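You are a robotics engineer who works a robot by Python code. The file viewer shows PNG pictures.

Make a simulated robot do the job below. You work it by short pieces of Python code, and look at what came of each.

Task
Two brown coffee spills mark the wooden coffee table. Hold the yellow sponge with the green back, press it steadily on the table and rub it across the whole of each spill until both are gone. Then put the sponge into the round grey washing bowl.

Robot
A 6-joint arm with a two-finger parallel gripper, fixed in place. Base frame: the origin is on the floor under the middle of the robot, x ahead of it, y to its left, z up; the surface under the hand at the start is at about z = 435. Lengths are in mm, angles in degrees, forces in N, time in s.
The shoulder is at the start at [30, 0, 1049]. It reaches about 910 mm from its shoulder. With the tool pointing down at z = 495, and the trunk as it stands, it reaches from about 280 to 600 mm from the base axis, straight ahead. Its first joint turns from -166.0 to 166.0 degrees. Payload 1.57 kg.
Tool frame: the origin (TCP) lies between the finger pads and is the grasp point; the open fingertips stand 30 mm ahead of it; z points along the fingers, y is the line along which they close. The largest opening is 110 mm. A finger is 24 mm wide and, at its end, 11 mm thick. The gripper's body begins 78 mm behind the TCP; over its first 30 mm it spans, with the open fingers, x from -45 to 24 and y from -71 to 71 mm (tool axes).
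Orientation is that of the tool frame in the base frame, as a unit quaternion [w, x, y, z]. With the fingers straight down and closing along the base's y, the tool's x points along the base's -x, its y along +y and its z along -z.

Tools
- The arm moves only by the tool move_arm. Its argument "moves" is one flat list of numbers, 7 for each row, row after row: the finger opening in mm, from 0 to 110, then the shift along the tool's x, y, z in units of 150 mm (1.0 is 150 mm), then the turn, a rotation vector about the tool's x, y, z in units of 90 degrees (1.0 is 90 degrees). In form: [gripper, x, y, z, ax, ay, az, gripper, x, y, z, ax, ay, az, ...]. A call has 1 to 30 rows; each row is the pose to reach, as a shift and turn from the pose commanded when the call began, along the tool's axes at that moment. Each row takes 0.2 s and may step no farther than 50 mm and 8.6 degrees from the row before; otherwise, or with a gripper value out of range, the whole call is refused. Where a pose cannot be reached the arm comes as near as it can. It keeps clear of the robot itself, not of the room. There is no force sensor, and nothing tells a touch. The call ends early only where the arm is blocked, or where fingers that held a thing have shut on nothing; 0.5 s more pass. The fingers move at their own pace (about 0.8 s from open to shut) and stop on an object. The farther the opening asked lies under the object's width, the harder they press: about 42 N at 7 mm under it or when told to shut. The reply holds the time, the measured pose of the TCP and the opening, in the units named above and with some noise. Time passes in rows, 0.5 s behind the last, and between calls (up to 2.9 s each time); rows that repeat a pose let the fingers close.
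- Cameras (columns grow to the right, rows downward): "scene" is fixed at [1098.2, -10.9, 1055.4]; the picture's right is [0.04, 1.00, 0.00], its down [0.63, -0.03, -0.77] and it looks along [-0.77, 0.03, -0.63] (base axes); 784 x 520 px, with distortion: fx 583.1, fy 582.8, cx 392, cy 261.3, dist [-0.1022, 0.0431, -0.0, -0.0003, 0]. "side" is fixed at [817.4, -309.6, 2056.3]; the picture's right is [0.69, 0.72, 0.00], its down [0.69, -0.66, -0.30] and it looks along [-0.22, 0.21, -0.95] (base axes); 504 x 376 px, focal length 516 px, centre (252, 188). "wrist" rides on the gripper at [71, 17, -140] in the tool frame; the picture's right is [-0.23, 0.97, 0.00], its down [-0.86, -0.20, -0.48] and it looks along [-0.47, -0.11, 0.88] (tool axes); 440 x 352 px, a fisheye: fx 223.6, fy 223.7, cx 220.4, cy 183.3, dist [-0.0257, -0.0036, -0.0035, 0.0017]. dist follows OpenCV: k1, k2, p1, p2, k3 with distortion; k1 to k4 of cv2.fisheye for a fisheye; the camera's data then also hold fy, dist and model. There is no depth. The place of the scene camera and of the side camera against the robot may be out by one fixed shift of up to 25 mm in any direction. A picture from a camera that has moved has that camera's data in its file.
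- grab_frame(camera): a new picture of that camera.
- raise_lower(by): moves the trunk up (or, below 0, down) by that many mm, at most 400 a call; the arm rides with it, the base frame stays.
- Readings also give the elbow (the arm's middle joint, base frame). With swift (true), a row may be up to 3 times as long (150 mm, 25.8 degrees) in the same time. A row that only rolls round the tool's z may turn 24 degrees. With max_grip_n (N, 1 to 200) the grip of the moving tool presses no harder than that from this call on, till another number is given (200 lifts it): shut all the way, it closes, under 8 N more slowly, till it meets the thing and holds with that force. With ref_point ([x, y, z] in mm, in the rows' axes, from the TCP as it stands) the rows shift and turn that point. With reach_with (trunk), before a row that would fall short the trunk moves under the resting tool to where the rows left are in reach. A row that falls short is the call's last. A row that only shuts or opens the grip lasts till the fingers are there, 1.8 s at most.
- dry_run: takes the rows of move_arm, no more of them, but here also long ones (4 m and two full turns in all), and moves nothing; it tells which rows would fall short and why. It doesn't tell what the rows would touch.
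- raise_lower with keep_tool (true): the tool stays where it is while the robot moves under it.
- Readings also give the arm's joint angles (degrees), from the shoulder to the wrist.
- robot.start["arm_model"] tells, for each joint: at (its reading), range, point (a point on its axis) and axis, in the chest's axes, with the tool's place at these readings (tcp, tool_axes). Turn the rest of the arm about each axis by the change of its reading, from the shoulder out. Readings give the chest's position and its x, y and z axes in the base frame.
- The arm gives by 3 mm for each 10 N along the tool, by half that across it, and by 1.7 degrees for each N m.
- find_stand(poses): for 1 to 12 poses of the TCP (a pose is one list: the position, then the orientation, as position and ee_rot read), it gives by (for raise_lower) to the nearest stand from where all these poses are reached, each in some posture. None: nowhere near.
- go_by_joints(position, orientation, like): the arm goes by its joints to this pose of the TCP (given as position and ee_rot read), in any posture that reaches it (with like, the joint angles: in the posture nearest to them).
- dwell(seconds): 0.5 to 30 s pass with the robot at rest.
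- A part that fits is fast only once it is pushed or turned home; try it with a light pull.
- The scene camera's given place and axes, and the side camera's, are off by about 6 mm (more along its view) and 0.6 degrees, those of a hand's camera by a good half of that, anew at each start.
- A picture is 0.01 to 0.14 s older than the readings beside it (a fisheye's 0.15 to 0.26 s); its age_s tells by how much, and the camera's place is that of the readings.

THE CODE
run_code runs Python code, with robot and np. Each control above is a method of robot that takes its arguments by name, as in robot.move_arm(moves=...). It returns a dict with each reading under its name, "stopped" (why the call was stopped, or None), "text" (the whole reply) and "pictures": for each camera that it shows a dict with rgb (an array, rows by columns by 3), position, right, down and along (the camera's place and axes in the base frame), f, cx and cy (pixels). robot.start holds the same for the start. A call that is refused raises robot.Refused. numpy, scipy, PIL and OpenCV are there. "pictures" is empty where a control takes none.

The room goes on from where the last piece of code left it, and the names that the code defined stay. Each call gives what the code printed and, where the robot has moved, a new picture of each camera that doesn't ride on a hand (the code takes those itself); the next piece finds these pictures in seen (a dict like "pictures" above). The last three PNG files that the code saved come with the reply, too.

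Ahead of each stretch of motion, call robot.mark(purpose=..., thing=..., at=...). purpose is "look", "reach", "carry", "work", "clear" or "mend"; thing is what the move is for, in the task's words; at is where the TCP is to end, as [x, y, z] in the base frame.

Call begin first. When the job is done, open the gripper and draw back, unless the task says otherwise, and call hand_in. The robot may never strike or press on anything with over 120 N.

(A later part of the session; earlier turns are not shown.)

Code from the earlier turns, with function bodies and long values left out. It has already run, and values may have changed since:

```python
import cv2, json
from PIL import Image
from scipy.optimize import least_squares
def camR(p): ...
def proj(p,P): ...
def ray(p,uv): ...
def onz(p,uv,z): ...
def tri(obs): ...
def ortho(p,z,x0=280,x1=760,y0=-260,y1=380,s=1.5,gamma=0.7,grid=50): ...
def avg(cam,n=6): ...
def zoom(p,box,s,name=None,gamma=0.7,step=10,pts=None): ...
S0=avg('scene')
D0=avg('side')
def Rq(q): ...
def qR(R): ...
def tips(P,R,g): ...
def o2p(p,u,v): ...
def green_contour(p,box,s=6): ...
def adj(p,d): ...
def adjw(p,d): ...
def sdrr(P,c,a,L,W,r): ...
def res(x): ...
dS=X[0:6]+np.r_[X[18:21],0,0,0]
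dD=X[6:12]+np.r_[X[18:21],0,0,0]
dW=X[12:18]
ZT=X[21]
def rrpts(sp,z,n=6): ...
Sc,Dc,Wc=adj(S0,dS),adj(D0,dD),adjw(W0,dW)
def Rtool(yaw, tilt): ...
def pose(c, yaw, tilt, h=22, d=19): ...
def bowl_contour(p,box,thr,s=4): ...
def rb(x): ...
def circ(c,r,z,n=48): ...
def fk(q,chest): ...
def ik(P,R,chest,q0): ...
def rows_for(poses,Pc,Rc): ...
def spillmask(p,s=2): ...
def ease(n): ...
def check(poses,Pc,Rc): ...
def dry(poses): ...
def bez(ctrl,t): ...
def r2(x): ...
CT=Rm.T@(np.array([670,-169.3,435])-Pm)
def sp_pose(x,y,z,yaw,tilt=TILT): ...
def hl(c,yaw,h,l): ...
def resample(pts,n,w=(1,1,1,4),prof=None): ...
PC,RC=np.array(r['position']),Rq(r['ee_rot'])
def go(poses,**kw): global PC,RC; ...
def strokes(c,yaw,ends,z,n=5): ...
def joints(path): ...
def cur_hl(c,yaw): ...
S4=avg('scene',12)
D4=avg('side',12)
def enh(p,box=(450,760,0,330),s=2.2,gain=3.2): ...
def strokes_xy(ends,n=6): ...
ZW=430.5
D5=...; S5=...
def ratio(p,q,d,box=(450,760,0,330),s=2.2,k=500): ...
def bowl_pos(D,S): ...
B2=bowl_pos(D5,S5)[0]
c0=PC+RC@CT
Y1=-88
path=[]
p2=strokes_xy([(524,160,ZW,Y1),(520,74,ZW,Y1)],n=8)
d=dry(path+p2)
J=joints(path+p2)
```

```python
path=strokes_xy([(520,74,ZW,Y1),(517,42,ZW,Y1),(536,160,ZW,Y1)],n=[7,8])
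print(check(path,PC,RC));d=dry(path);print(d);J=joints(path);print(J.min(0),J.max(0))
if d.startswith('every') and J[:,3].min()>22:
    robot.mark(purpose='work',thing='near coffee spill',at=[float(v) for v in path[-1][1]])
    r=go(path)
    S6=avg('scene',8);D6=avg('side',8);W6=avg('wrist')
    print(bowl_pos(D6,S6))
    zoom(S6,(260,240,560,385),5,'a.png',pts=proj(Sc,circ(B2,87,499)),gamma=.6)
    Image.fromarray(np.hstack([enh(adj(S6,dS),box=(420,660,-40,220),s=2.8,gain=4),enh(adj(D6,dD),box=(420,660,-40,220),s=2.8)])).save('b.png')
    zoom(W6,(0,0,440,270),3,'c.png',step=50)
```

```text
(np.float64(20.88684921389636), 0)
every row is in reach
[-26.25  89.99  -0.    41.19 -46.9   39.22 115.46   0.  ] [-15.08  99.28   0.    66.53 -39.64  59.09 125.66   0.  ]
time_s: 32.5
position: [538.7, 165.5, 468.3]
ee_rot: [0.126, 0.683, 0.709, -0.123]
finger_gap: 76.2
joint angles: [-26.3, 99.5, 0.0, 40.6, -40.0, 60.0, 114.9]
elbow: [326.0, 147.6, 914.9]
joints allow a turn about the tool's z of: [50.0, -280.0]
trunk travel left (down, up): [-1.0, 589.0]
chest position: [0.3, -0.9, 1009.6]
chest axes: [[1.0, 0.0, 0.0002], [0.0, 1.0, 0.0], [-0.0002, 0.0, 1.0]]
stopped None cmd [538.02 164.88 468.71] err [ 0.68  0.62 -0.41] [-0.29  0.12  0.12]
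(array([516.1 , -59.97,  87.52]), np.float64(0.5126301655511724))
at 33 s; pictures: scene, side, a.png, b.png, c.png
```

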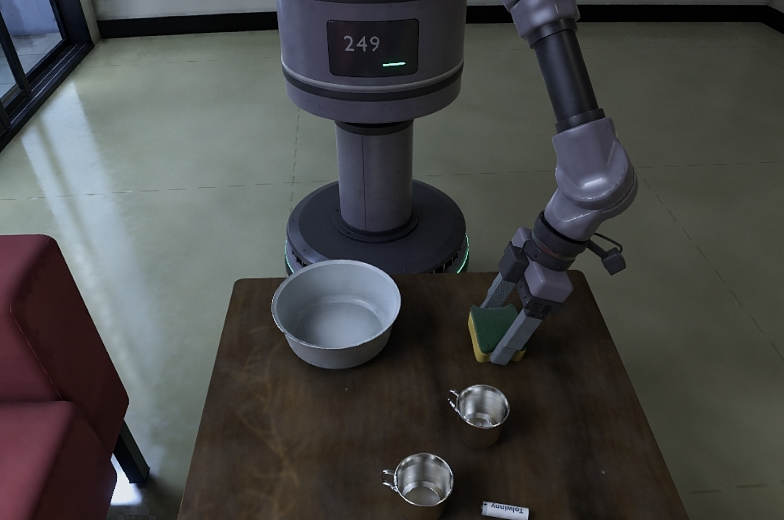

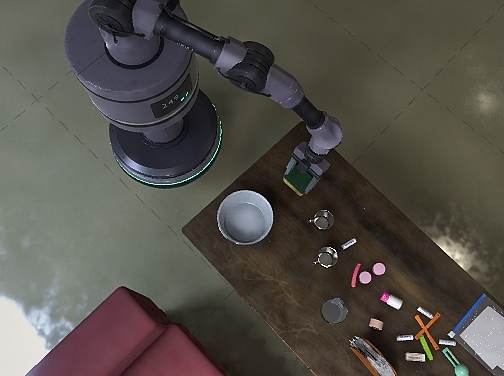

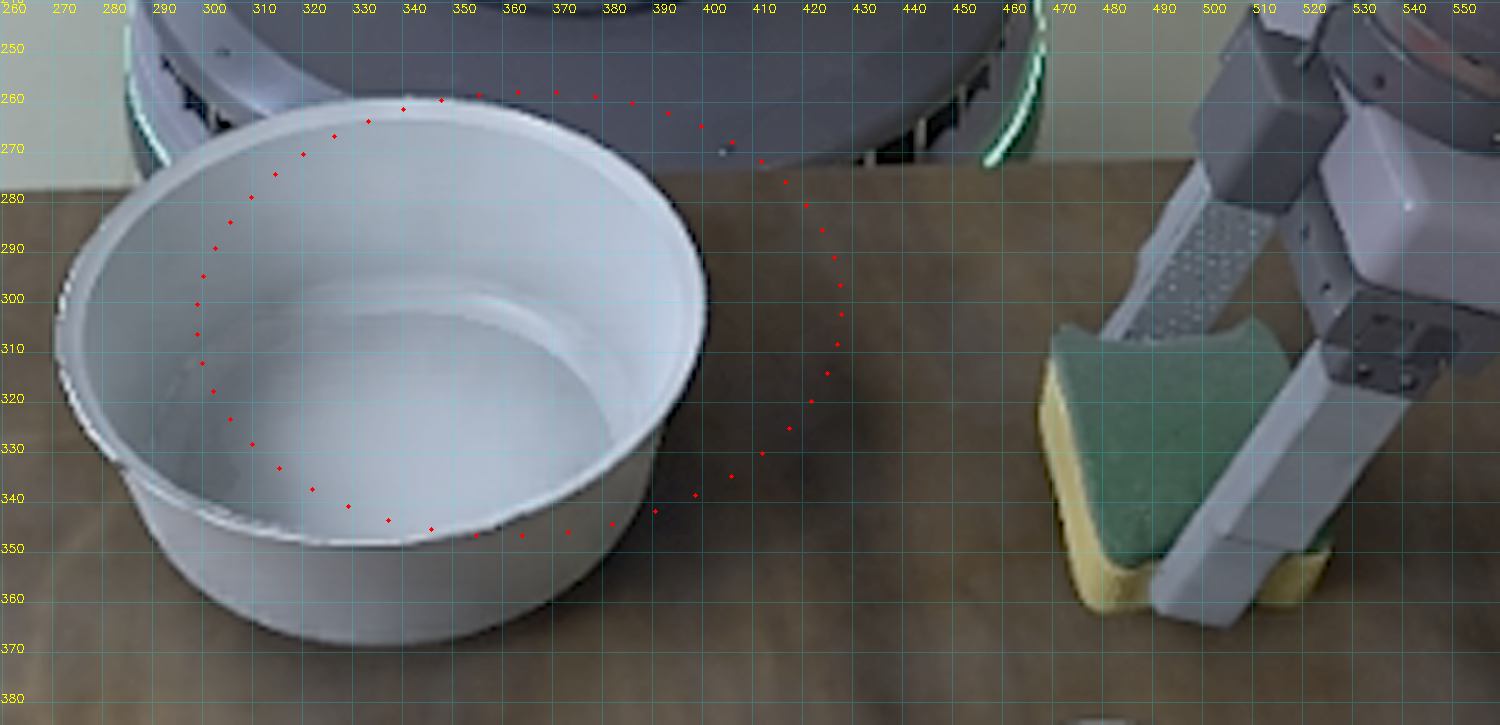

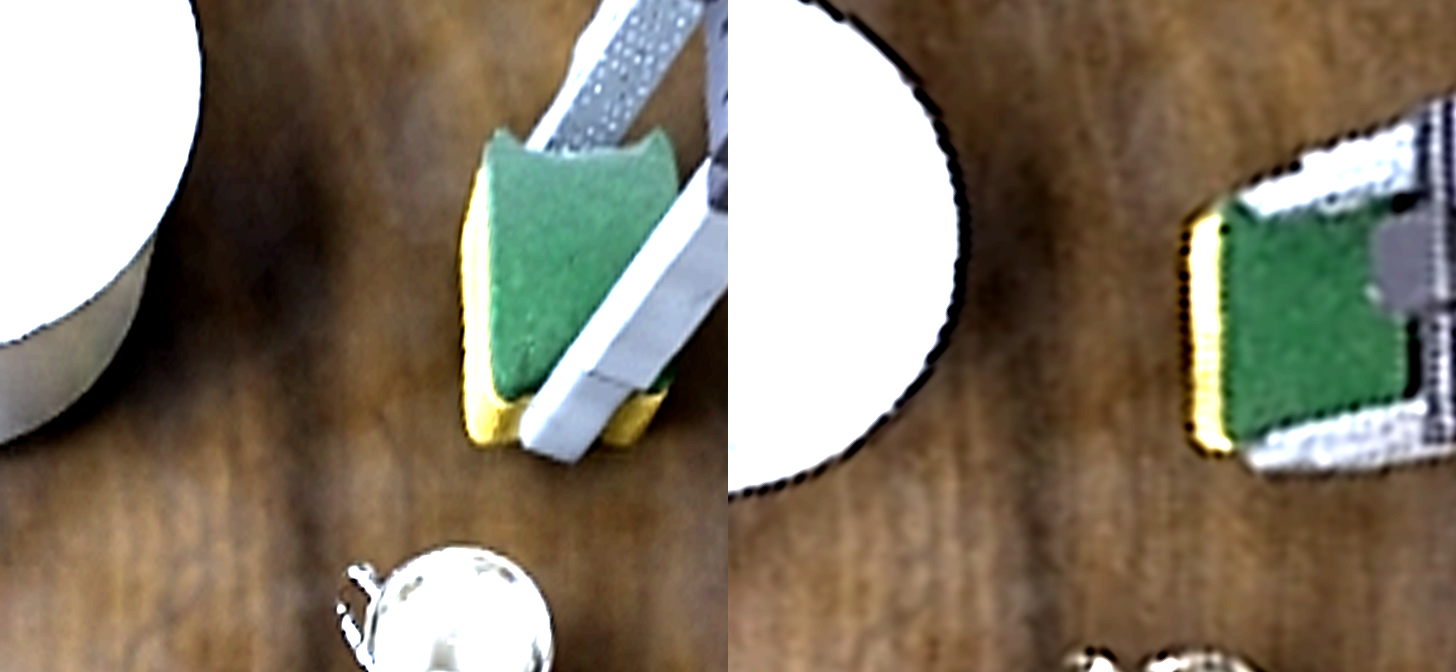

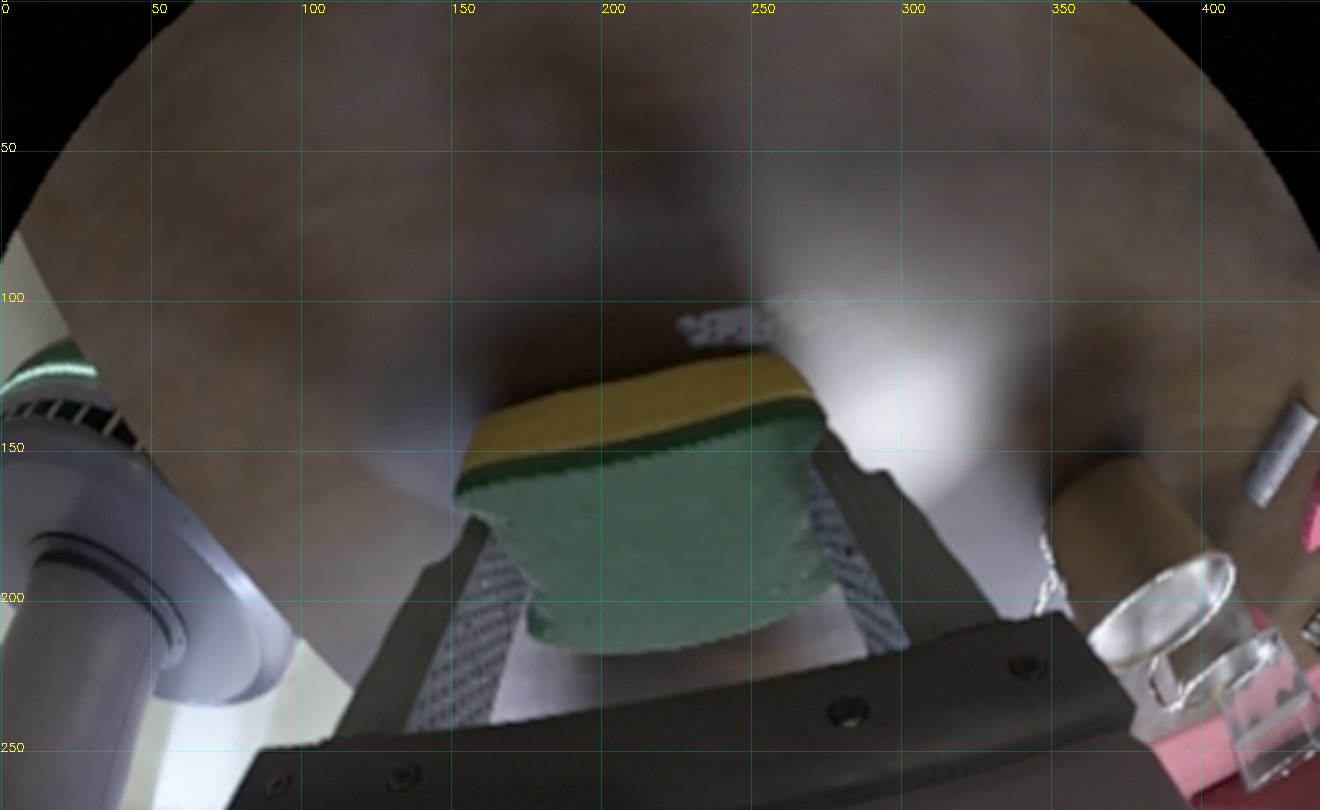

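```python
c0=PC+RC@CT
wp=[[*c0,Y1],[548,125,ZW,Y1+6],[549,75,ZW,Y1+6],[530,54,ZW,Y1+4],[511,75,ZW,Y1+4],[512,158,ZW,Y1+4]]
q=resample(wp,16,w=(1,1,1,1));path=[sp_pose(*v) for v in q]
print(check(path,PC,RC));d=dry(path);print(d);J=joints(path);print(J.min(0),J.max(0))
if d.startswith('every') and J[:,3].min()>22:
    robot.mark(purpose='work',thing='near coffee spill',at=[float(v) for v in path[-1][1]])
    r=go(path)
    S7=avg('scene',12);D7=avg('side',12);W7=avg('wrist')
    print(bowl_pos(D7,S7))
    bx=(420,660,-20,300)
    Image.fromarray(np.vstack([np.hstack([enh(adj(S7,dS),box=bx,gain=4),enh(adj(D7,dD),box=bx)]),np.hstack([ratio(S6,S7,dS,box=bx),ratio(D6,D7,dD,box=bx)])])).save('b.png')
    zoom(W7,(0,0,440,270),3,'c.png',step=50)
```

```text
(np.float64(21.948849664954064), np.float64(2.0261987455226746))
every row is in reach
[-27.46  89.88  -0.    42.17 -47.52  38.64 113.09   0.  ] [-16.12  98.88   0.    66.89 -39.97  57.94 125.89   0.  ]
time_s: 36.0
position: [514.7, 162.0, 468.3]
ee_rot: [0.131, 0.657, 0.733, -0.12]
finger_gap: 76.2
joint angles: [-27.3, 94.3, 0.0, 54.2, -41.6, 50.2, 120.8]
elbow: [333.8, 155.7, 945.1]
joints allow a turn about the tool's z of: [50.0, -290.0]
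trunk travel left (down, up): [-1.0, 589.0]
chest position: [0.3, -0.9, 1009.6]
chest axes: [[1.0, 0.0, 0.0002], [0.0, 1.0, 0.0], [-0.0002, 0.0, 1.0]]
stopped None cmd [513.68 163.01 468.71] err [ 1.02 -1.01 -0.41] [-0.48  0.17  0.22]
(array([516.07, -59.9 ,  87.47]), np.float64(0.5340888696268987))
at 36 s; pictures: scene, side, b.png, c.png
```

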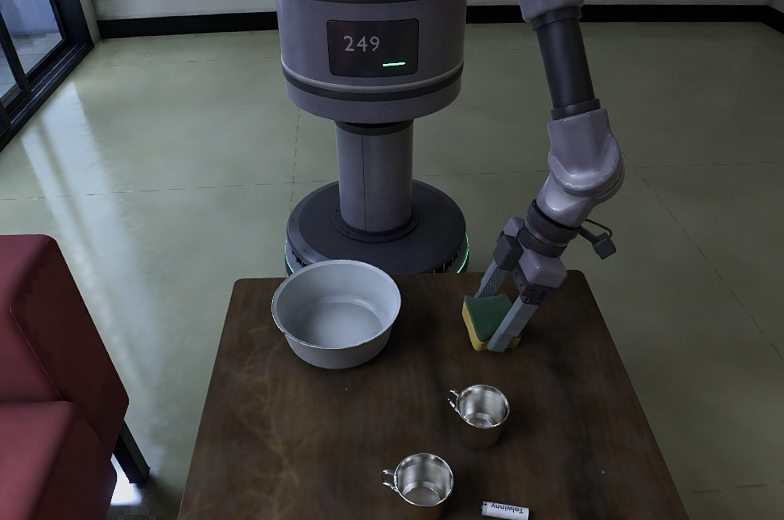

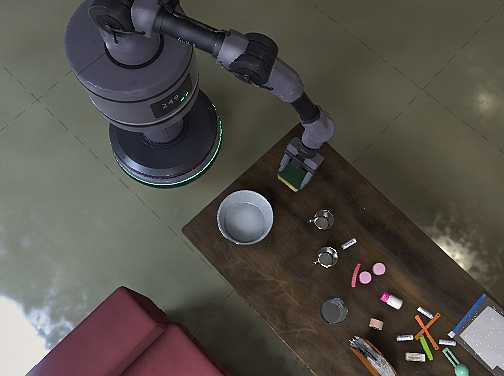

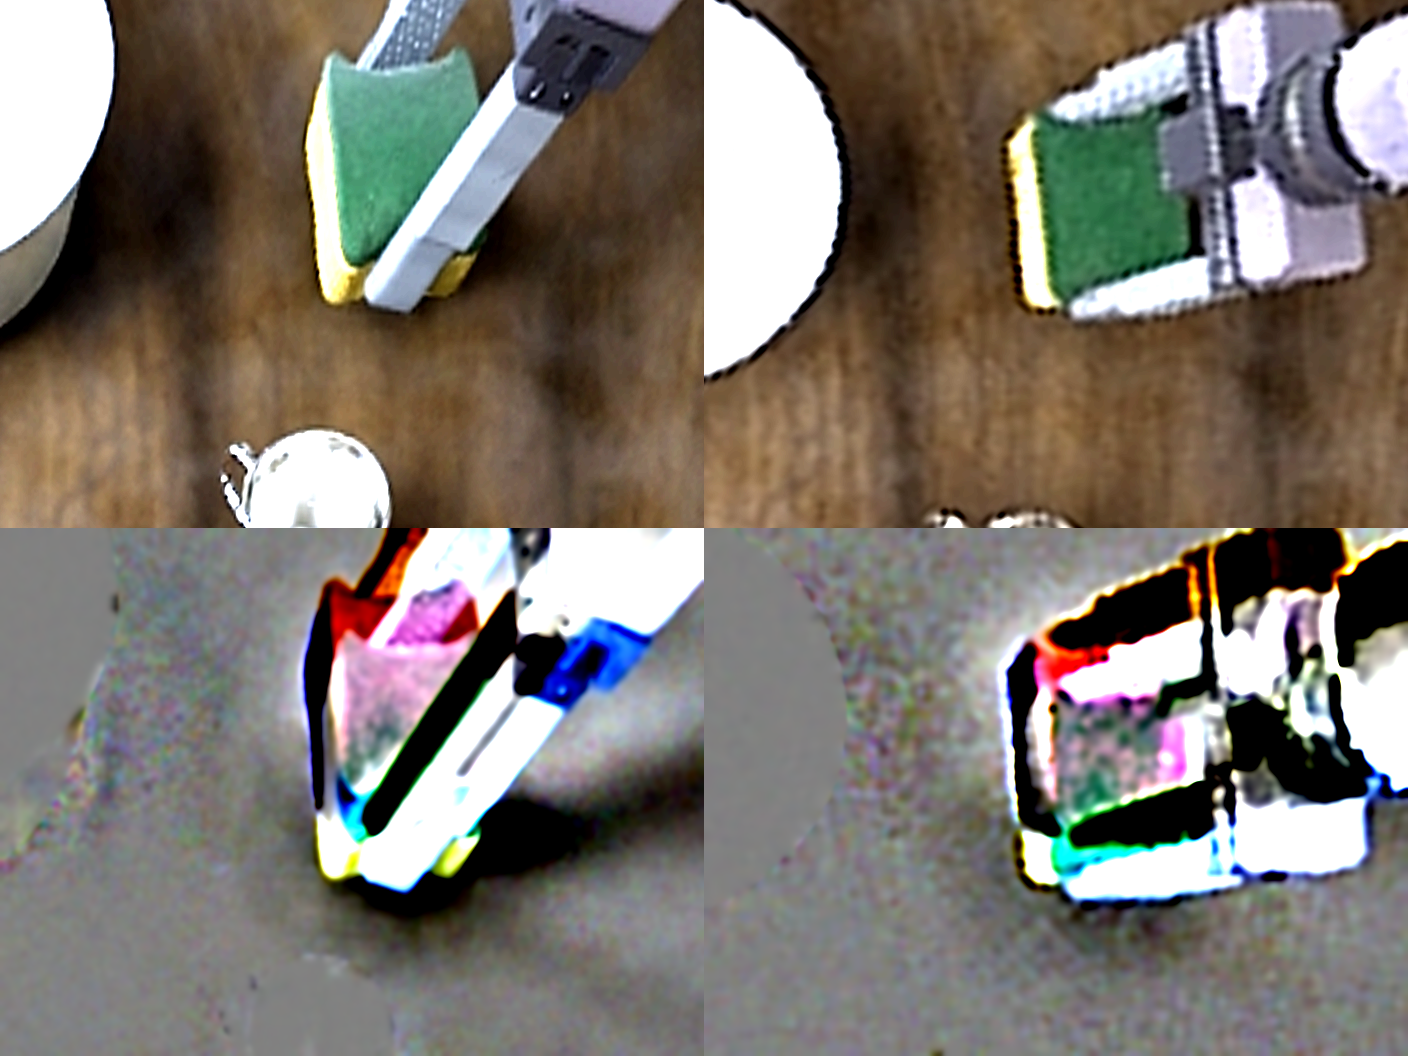

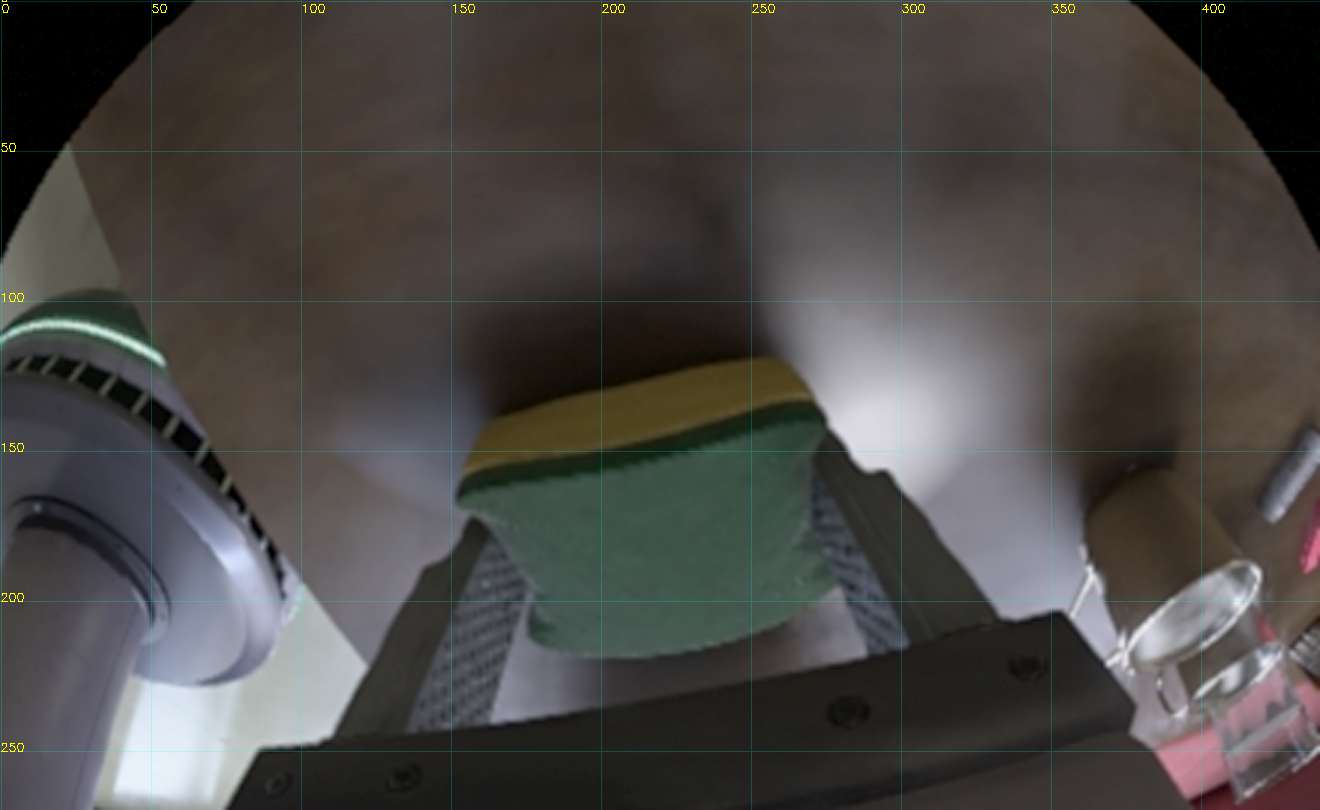

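```python
CT0=CT.copy();CT=np.array([CT[0],0,CT[2]])
c0=PC+RC@CT;YB=-84;BC=np.array([517,-57.])
wp=[[*c0,YB],[514,150,475,YB],[515,95,522,YB],[516,10,535,YB],[BC[0],BC[1]+12,522,YB]]
q=resample(wp,11,w=(1,1,1,1));path=[sp_pose(*v) for v in q];print(q.round())
print(check(path,PC,RC));d=dry(path+[sp_pose(*BC,439,YB)]);print(d);J=joints(path+[sp_pose(*BC,439,YB)]);print(J.min(0),J.max(0))
if d.startswith('every'):
    robot.mark(purpose='carry',thing='yellow sponge into the round grey washing bowl',at=[float(v) for v in sp_pose(*BC,439,YB)[1]])
    r=go(path)
    S8=avg('scene',12);D8=avg('side',12);W8=avg('wrist')
    bx=(420,680,-20,330)
    Image.fromarray(np.vstack([np.hstack([enh(adj(S8,dS),box=bx,gain=4),enh(adj(D8,dD),box=bx)]),np.hstack([ratio(S8,S0,dS,box=bx,k=300),ratio(D8,D0,dD,box=bx,k=300)])])).save('b.png')
    zoom(W8,(0,0,440,270),3,'c.png',step=50,pts=proj(adjw(W8,dW),circ((516,-60),87.5,498)))
    zoom(S8,(250,200,450,380),5,'a.png',pts=proj(Sc,np.r_[circ((516,-60),87.5,498),tips(np.array(r['position']),Rq(r['ee_rot']),r['finger_gap'])]))
```

```text
[[514. 158. 441. -84.]
 [514. 155. 459. -84.]
 [514. 148. 480. -84.]
 [514. 128. 503. -84.]
 [515.  99. 521. -84.]
 [515.  68. 529. -84.]
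 [516.  34. 534. -84.]
 [516.   5. 535. -84.]
 [516. -19. 531. -84.]
 [517. -35. 526. -84.]
 [517. -45. 522. -84.]]
(np.float64(34.51240719584684), 0)
every row is in reach
[-27.41  71.52  -0.    57.6  -58.38  30.38 122.     0.  ] [ -3.76  91.84   0.    87.83 -41.28  48.64 127.45   0.  ]
time_s: 38.6
position: [519.3, -41.8, 556.5]
ee_rot: [0.129, 0.657, 0.734, -0.116]
finger_gap: 75.7
joint angles: [-5.0, 73.3, 0.0, 86.8, -55.9, 31.9, 124.7]
elbow: [370.2, 29.3, 1072.7]
joints allow a turn about the tool's z of: [50.0, -290.0]
trunk travel left (down, up): [-1.0, 589.0]
chest position: [0.5, -0.9, 1009.6]
chest axes: [[1.0, 0.0, 0.0], [0.0, 1.0, 0.0], [0.0, 0.0, 1.0]]
stopped None cmd [516.5  -40.22 560.21] err [ 2.8  -1.58 -3.71] [0.02 0.05 0.33]
at 39 s; pictures: scene, side, b.png, c.png, a.png
```

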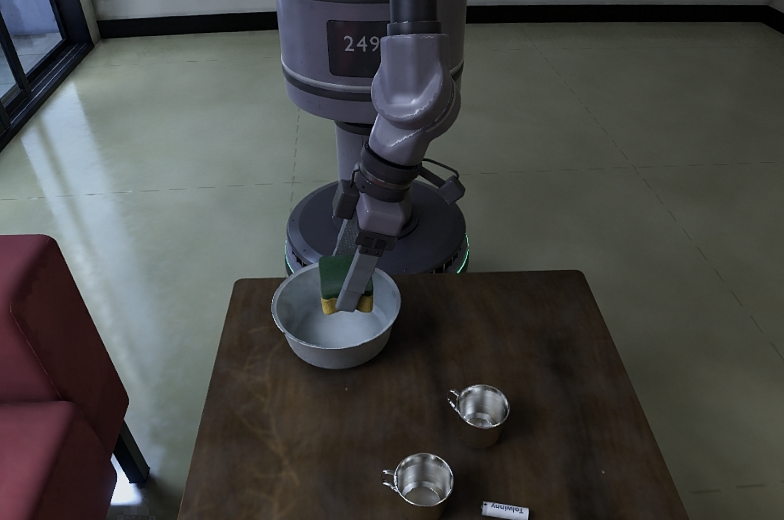

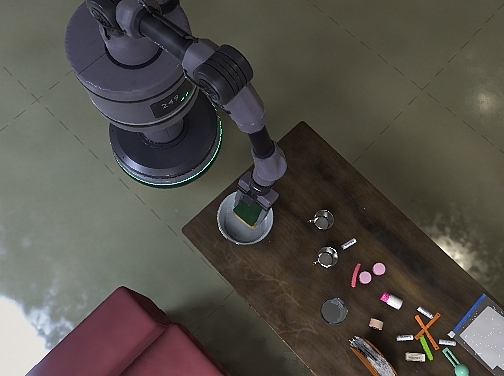

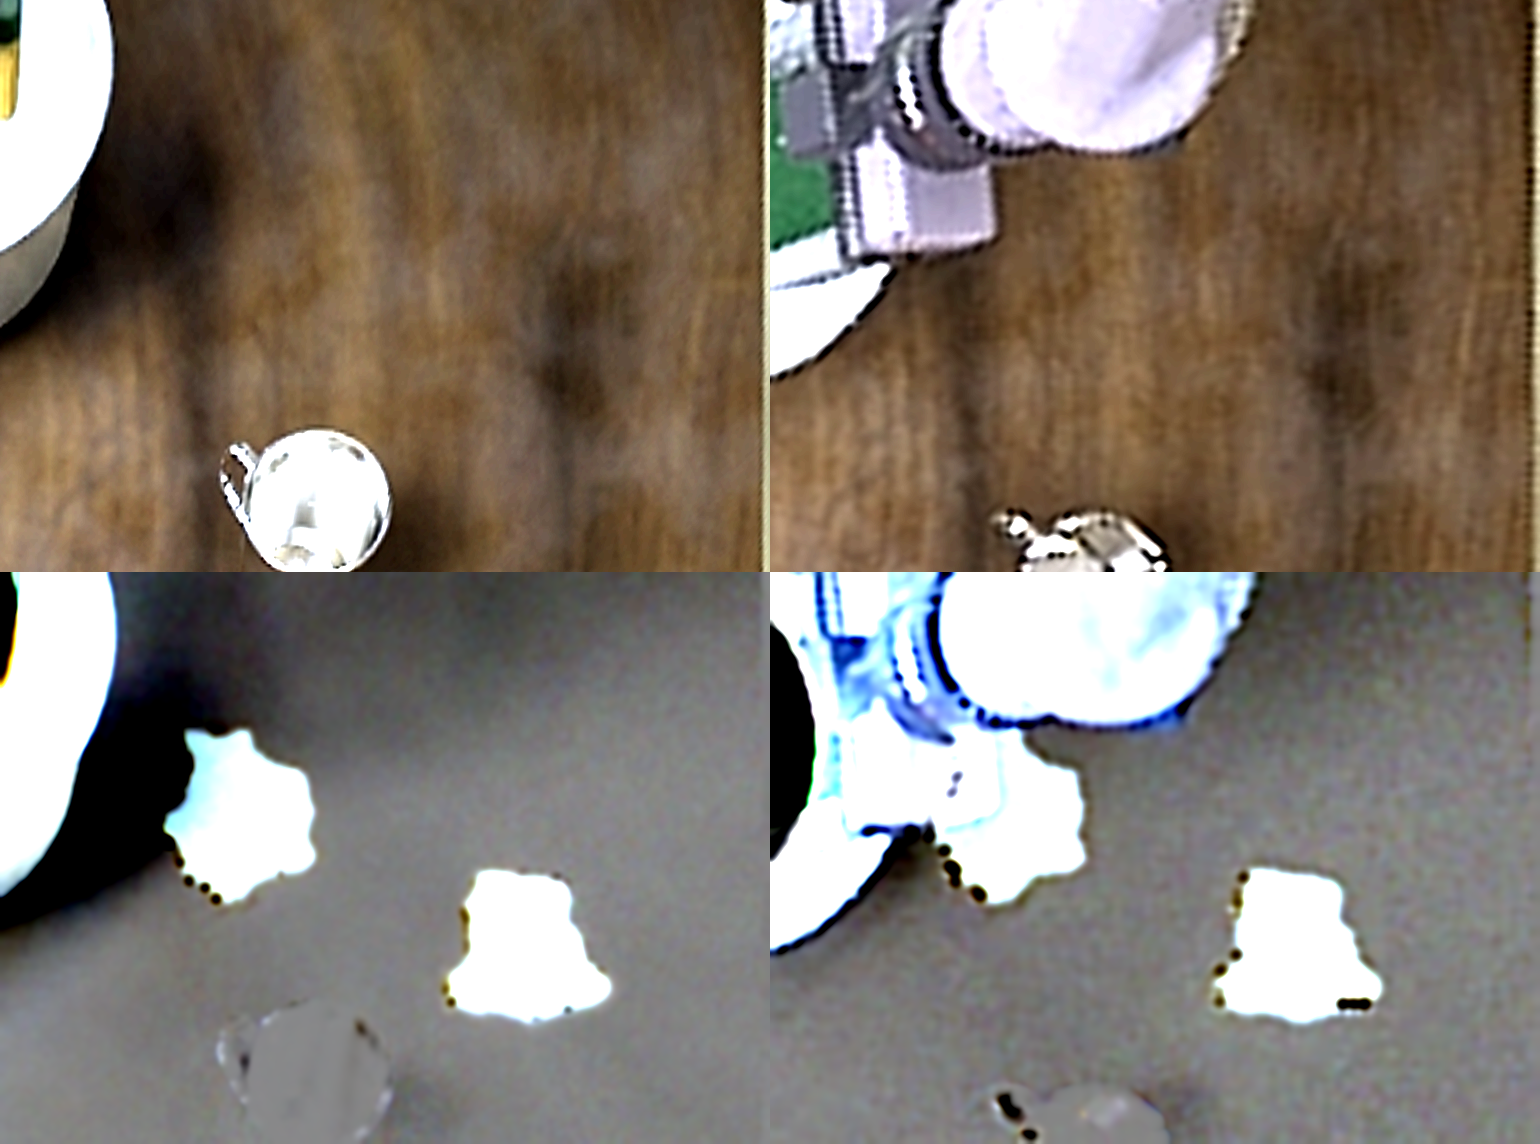

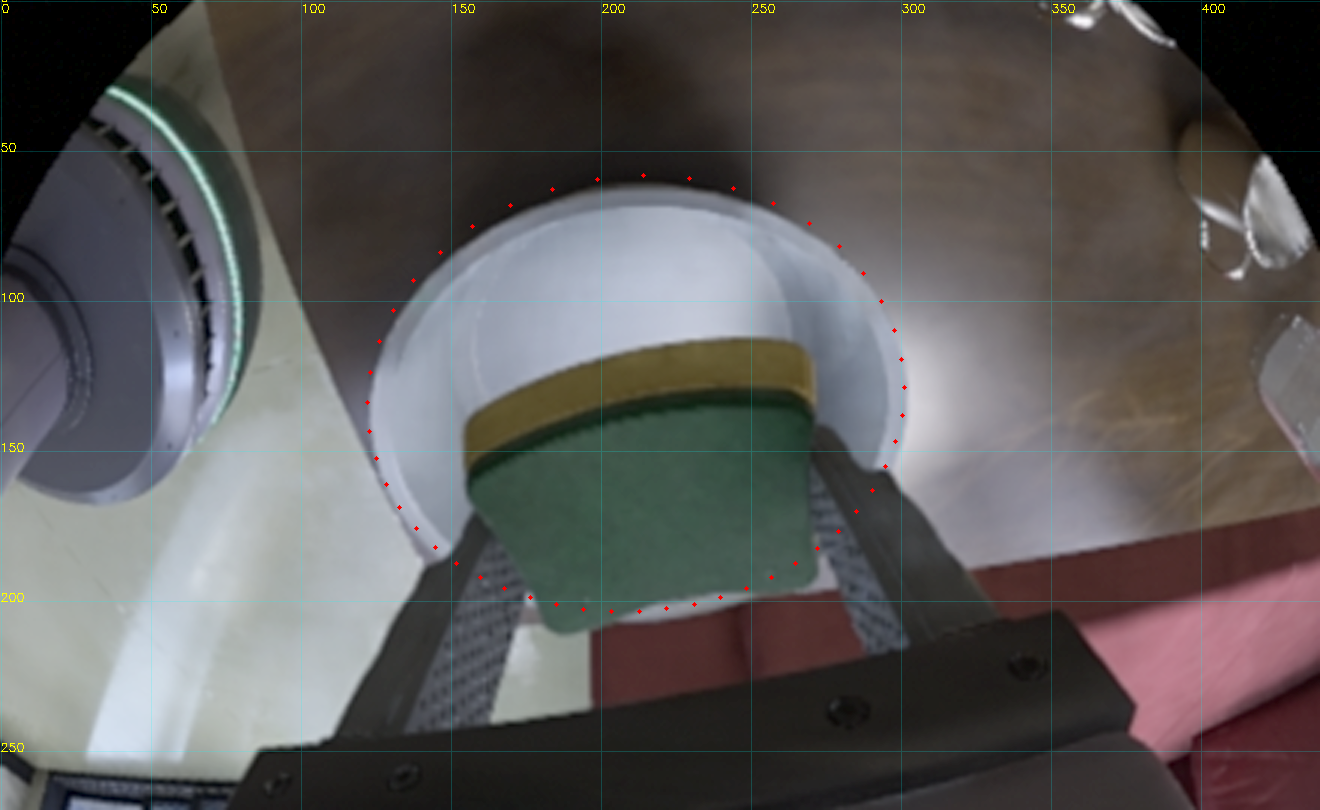

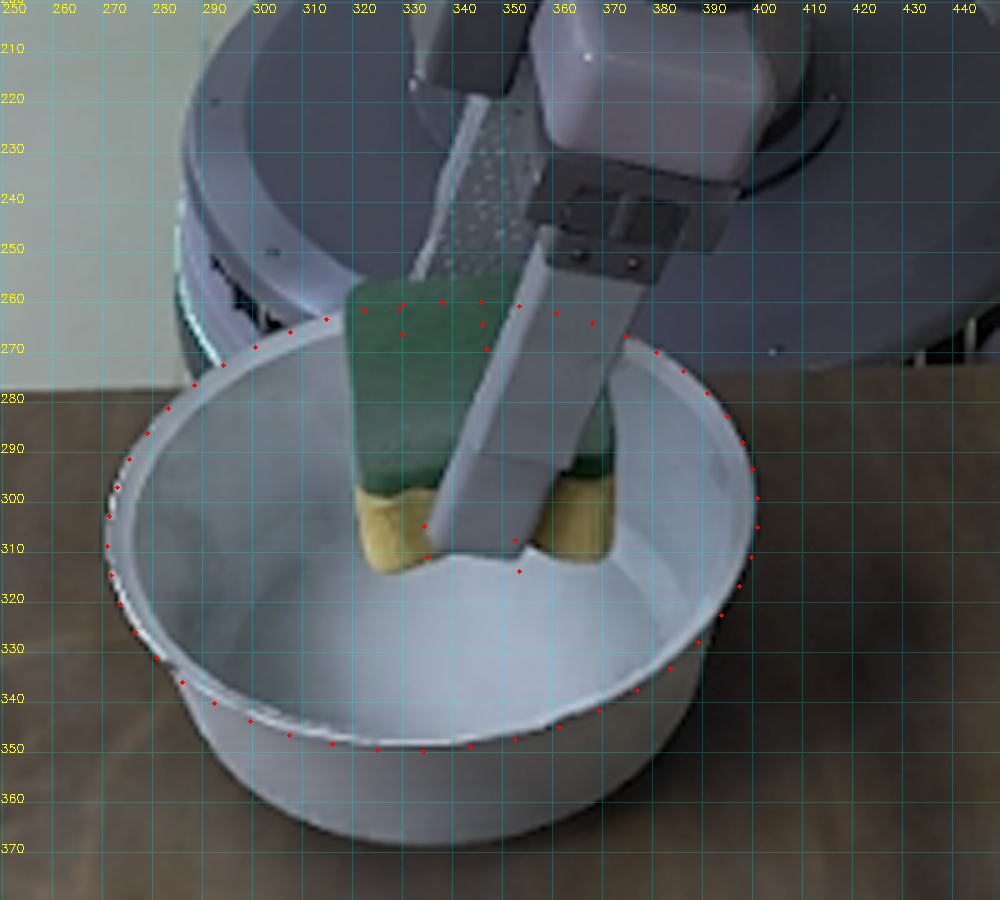

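```python
c0=PC+RC@CT;c1=np.array([514.8,-57,445])
path=[sp_pose(*(c0+(c1-c0)*t),YB) for t in ease(7)]
robot.mark(purpose='carry',thing='yellow sponge into the round grey washing bowl',at=[float(v) for v in path[-1][1]])
r=go(path)
if not r['stopped']:
    robot.mark(purpose='clear',thing='yellow sponge',at=[float(v) for v in PC])
    r=go([(102,PC,RC)])
S9=avg('scene');W9=avg('wrist')
zoom(W9,(0,0,440,270),3,'c.png',step=50)
zoom(S9,(250,220,450,380),5,'a.png',pts=proj(Sc,circ((516,-60),87.5,498)))
```

```text
time_s: 40.3
position: [516.4, -52.2, 481.5]
ee_rot: [0.13, 0.657, 0.734, -0.116]
finger_gap: 75.8
joint angles: [-3.7, 85.4, 0.0, 76.5, -58.8, 30.3, 127.6]
elbow: [372.5, 23.5, 999.9]
joints allow a turn about the tool's z of: [40.0, -300.0]
trunk travel left (down, up): [-1.0, 589.0]
chest position: [0.5, -0.9, 1009.6]
chest axes: [[1.0, 0.0, 0.0], [0.0, 1.0, 0.0], [0.0, 0.0, 1.0]]
stopped None cmd [514.3  -52.22 483.21] err [ 2.1   0.02 -1.71] [-0.06 -0.04  0.34]
time_s: 41.1
position: [516.4, -52.2, 481.5]
ee_rot: [0.13, 0.657, 0.734, -0.116]
finger_gap: 101.9
joint angles: [-3.7, 85.4, 0.0, 76.6, -58.9, 30.3, 127.7]
elbow: [374.1, 25.4, 998.7]
joints allow a turn about the tool's z of: [40.0, -300.0]
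trunk travel left (down, up): [-1.0, 589.0]
chest position: [0.5, -0.9, 1009.6]
chest axes: [[1.0, 0.0, 0.0], [0.0, 1.0, 0.0], [0.0, 0.0, 1.0]]
stopped None cmd [514.3  -52.22 483.21] err [ 2.1   0.02 -1.71] [-0.06 -0.04  0.34]
at 41 s; pictures: scene, side, c.png, a.png
```

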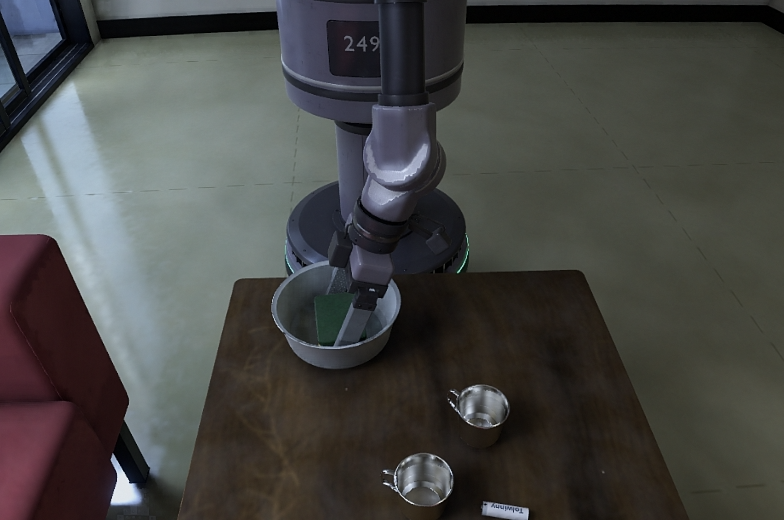

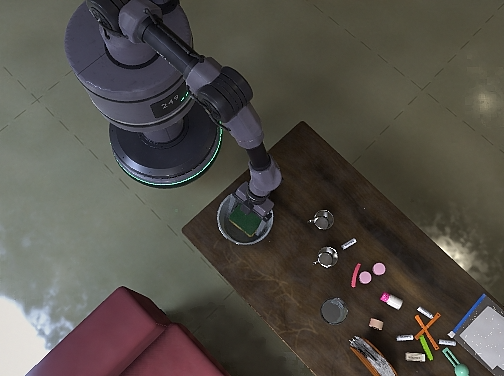

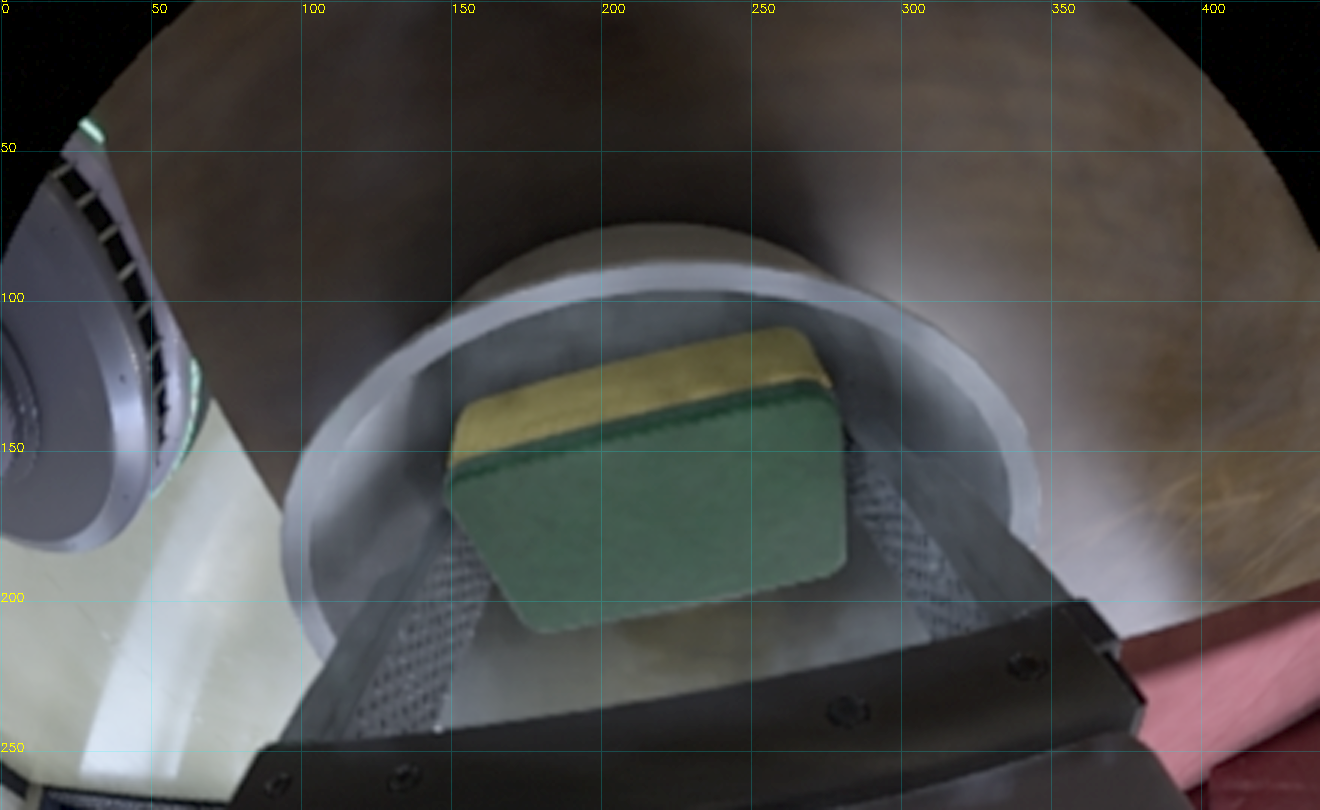

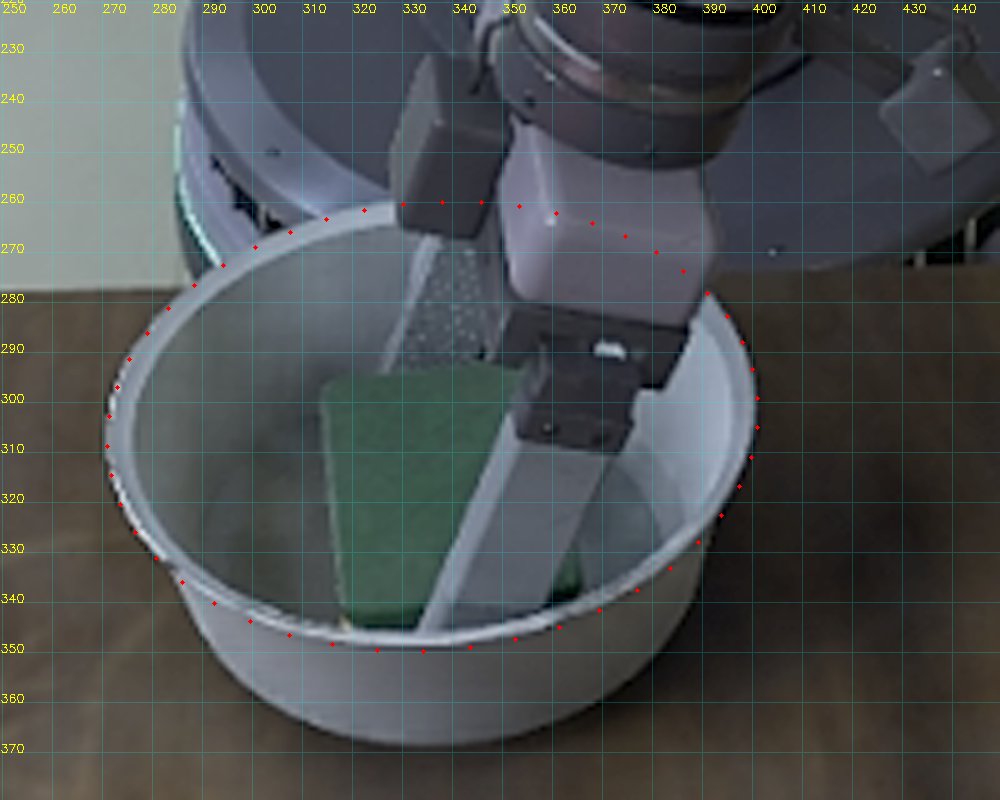

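```python
P1=PC+np.array([0,0,180.])
path=[(102 if t<.35 else 110,PC+(P1-PC)*t,RC) for t in ease(9)]
print(check(path,PC,RC),dry(path))
robot.mark(purpose='clear',thing='round grey washing bowl',at=[float(v) for v in P1])
r=go(path)
S9=avg('scene',12);W9=avg('wrist',12);D9=avg('side',12)
zoom(S9,(230,230,660,520),3,'a.png',step=100,gamma=.6)
zoom(W9,(0,0,440,270),3,'c.png',step=100,gamma=.55,pts=proj(adjw(W9,dW),circ((530,87),48,435,24)))
```

```text
(np.float64(28.442503985035728), 0) every row is in reach
time_s: 43.3
position: [516.7, -52.4, 661.7]
ee_rot: [0.129, 0.657, 0.733, -0.116]
finger_gap: 110.0
joint angles: [-3.6, 57.9, 0.0, 96.6, -50.4, 36.2, 114.6]
elbow: [337.7, 16.2, 1158.0]
joints allow a turn about the tool's z of: [50.0, -280.0]
trunk travel left (down, up): [-1.0, 589.0]
chest position: [0.5, -0.9, 1009.6]
chest axes: [[1.0, 0.0, 0.0], [0.0, 1.0, 0.0001], [0.0, -0.0001, 1.0]]
stopped None cmd [514.3  -52.22 663.21] err [ 2.4  -0.18 -1.51] [0.01 0.03 0.25]
at 43 s; pictures: scene, side, a.png, c.png
```

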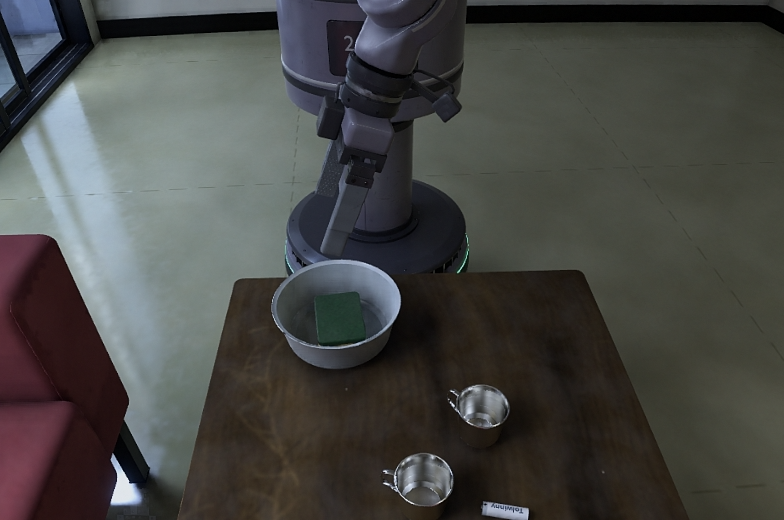

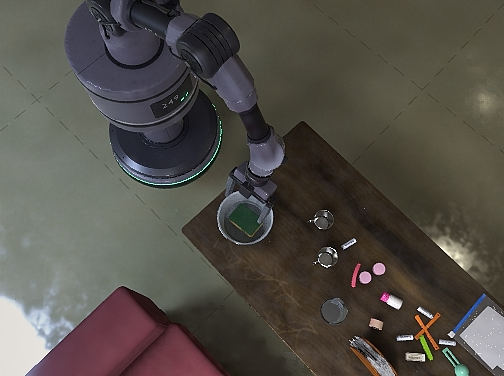

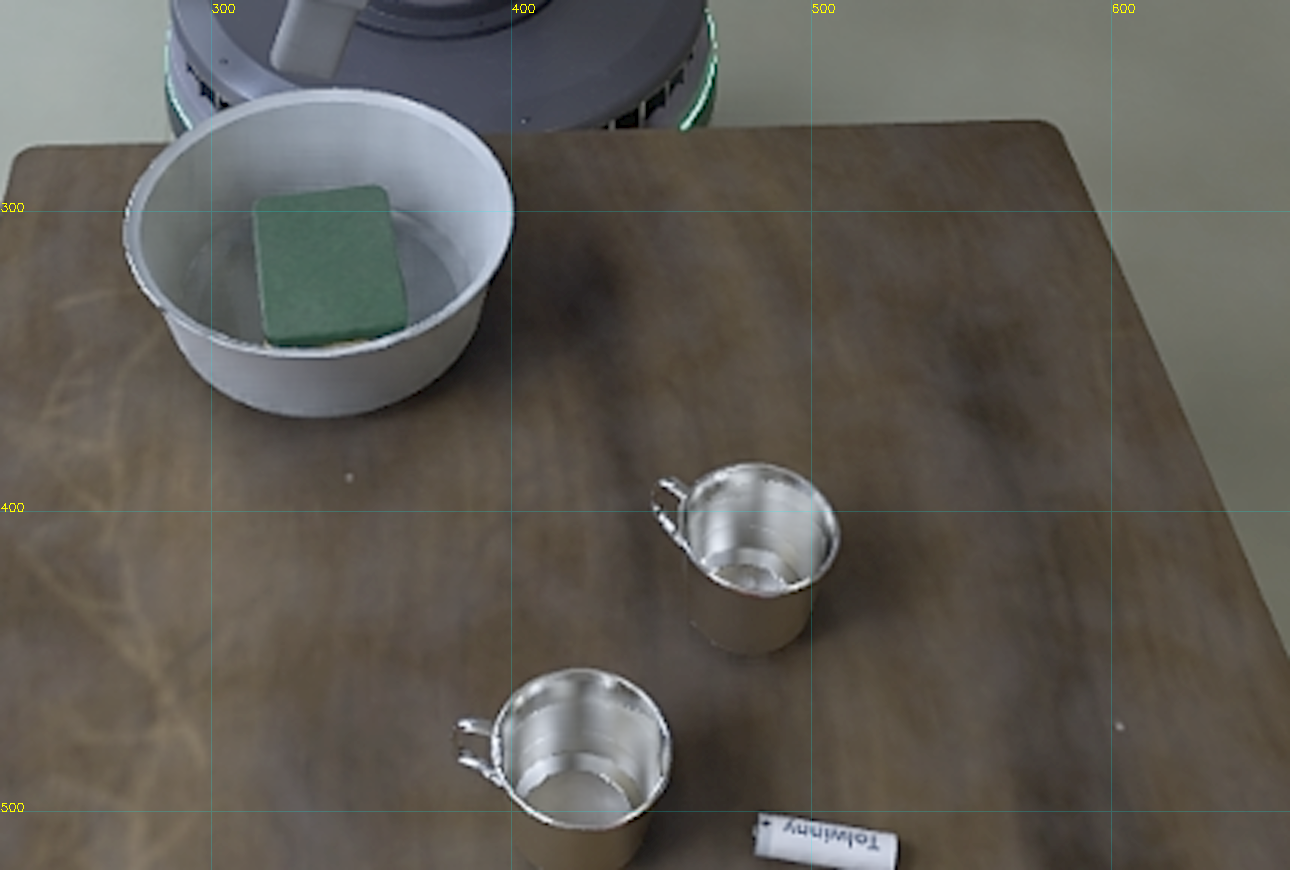

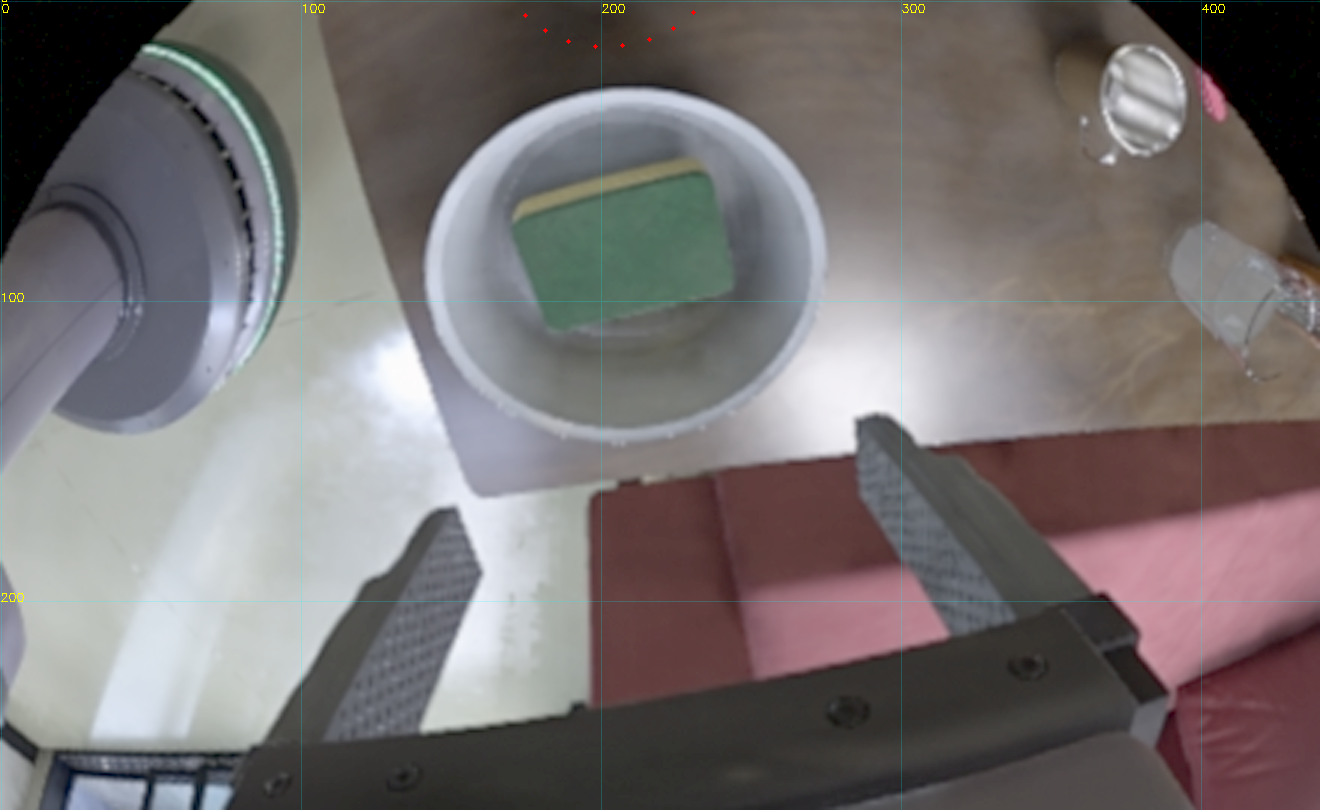

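Request:
hand_in()

```text
Handed in.
```

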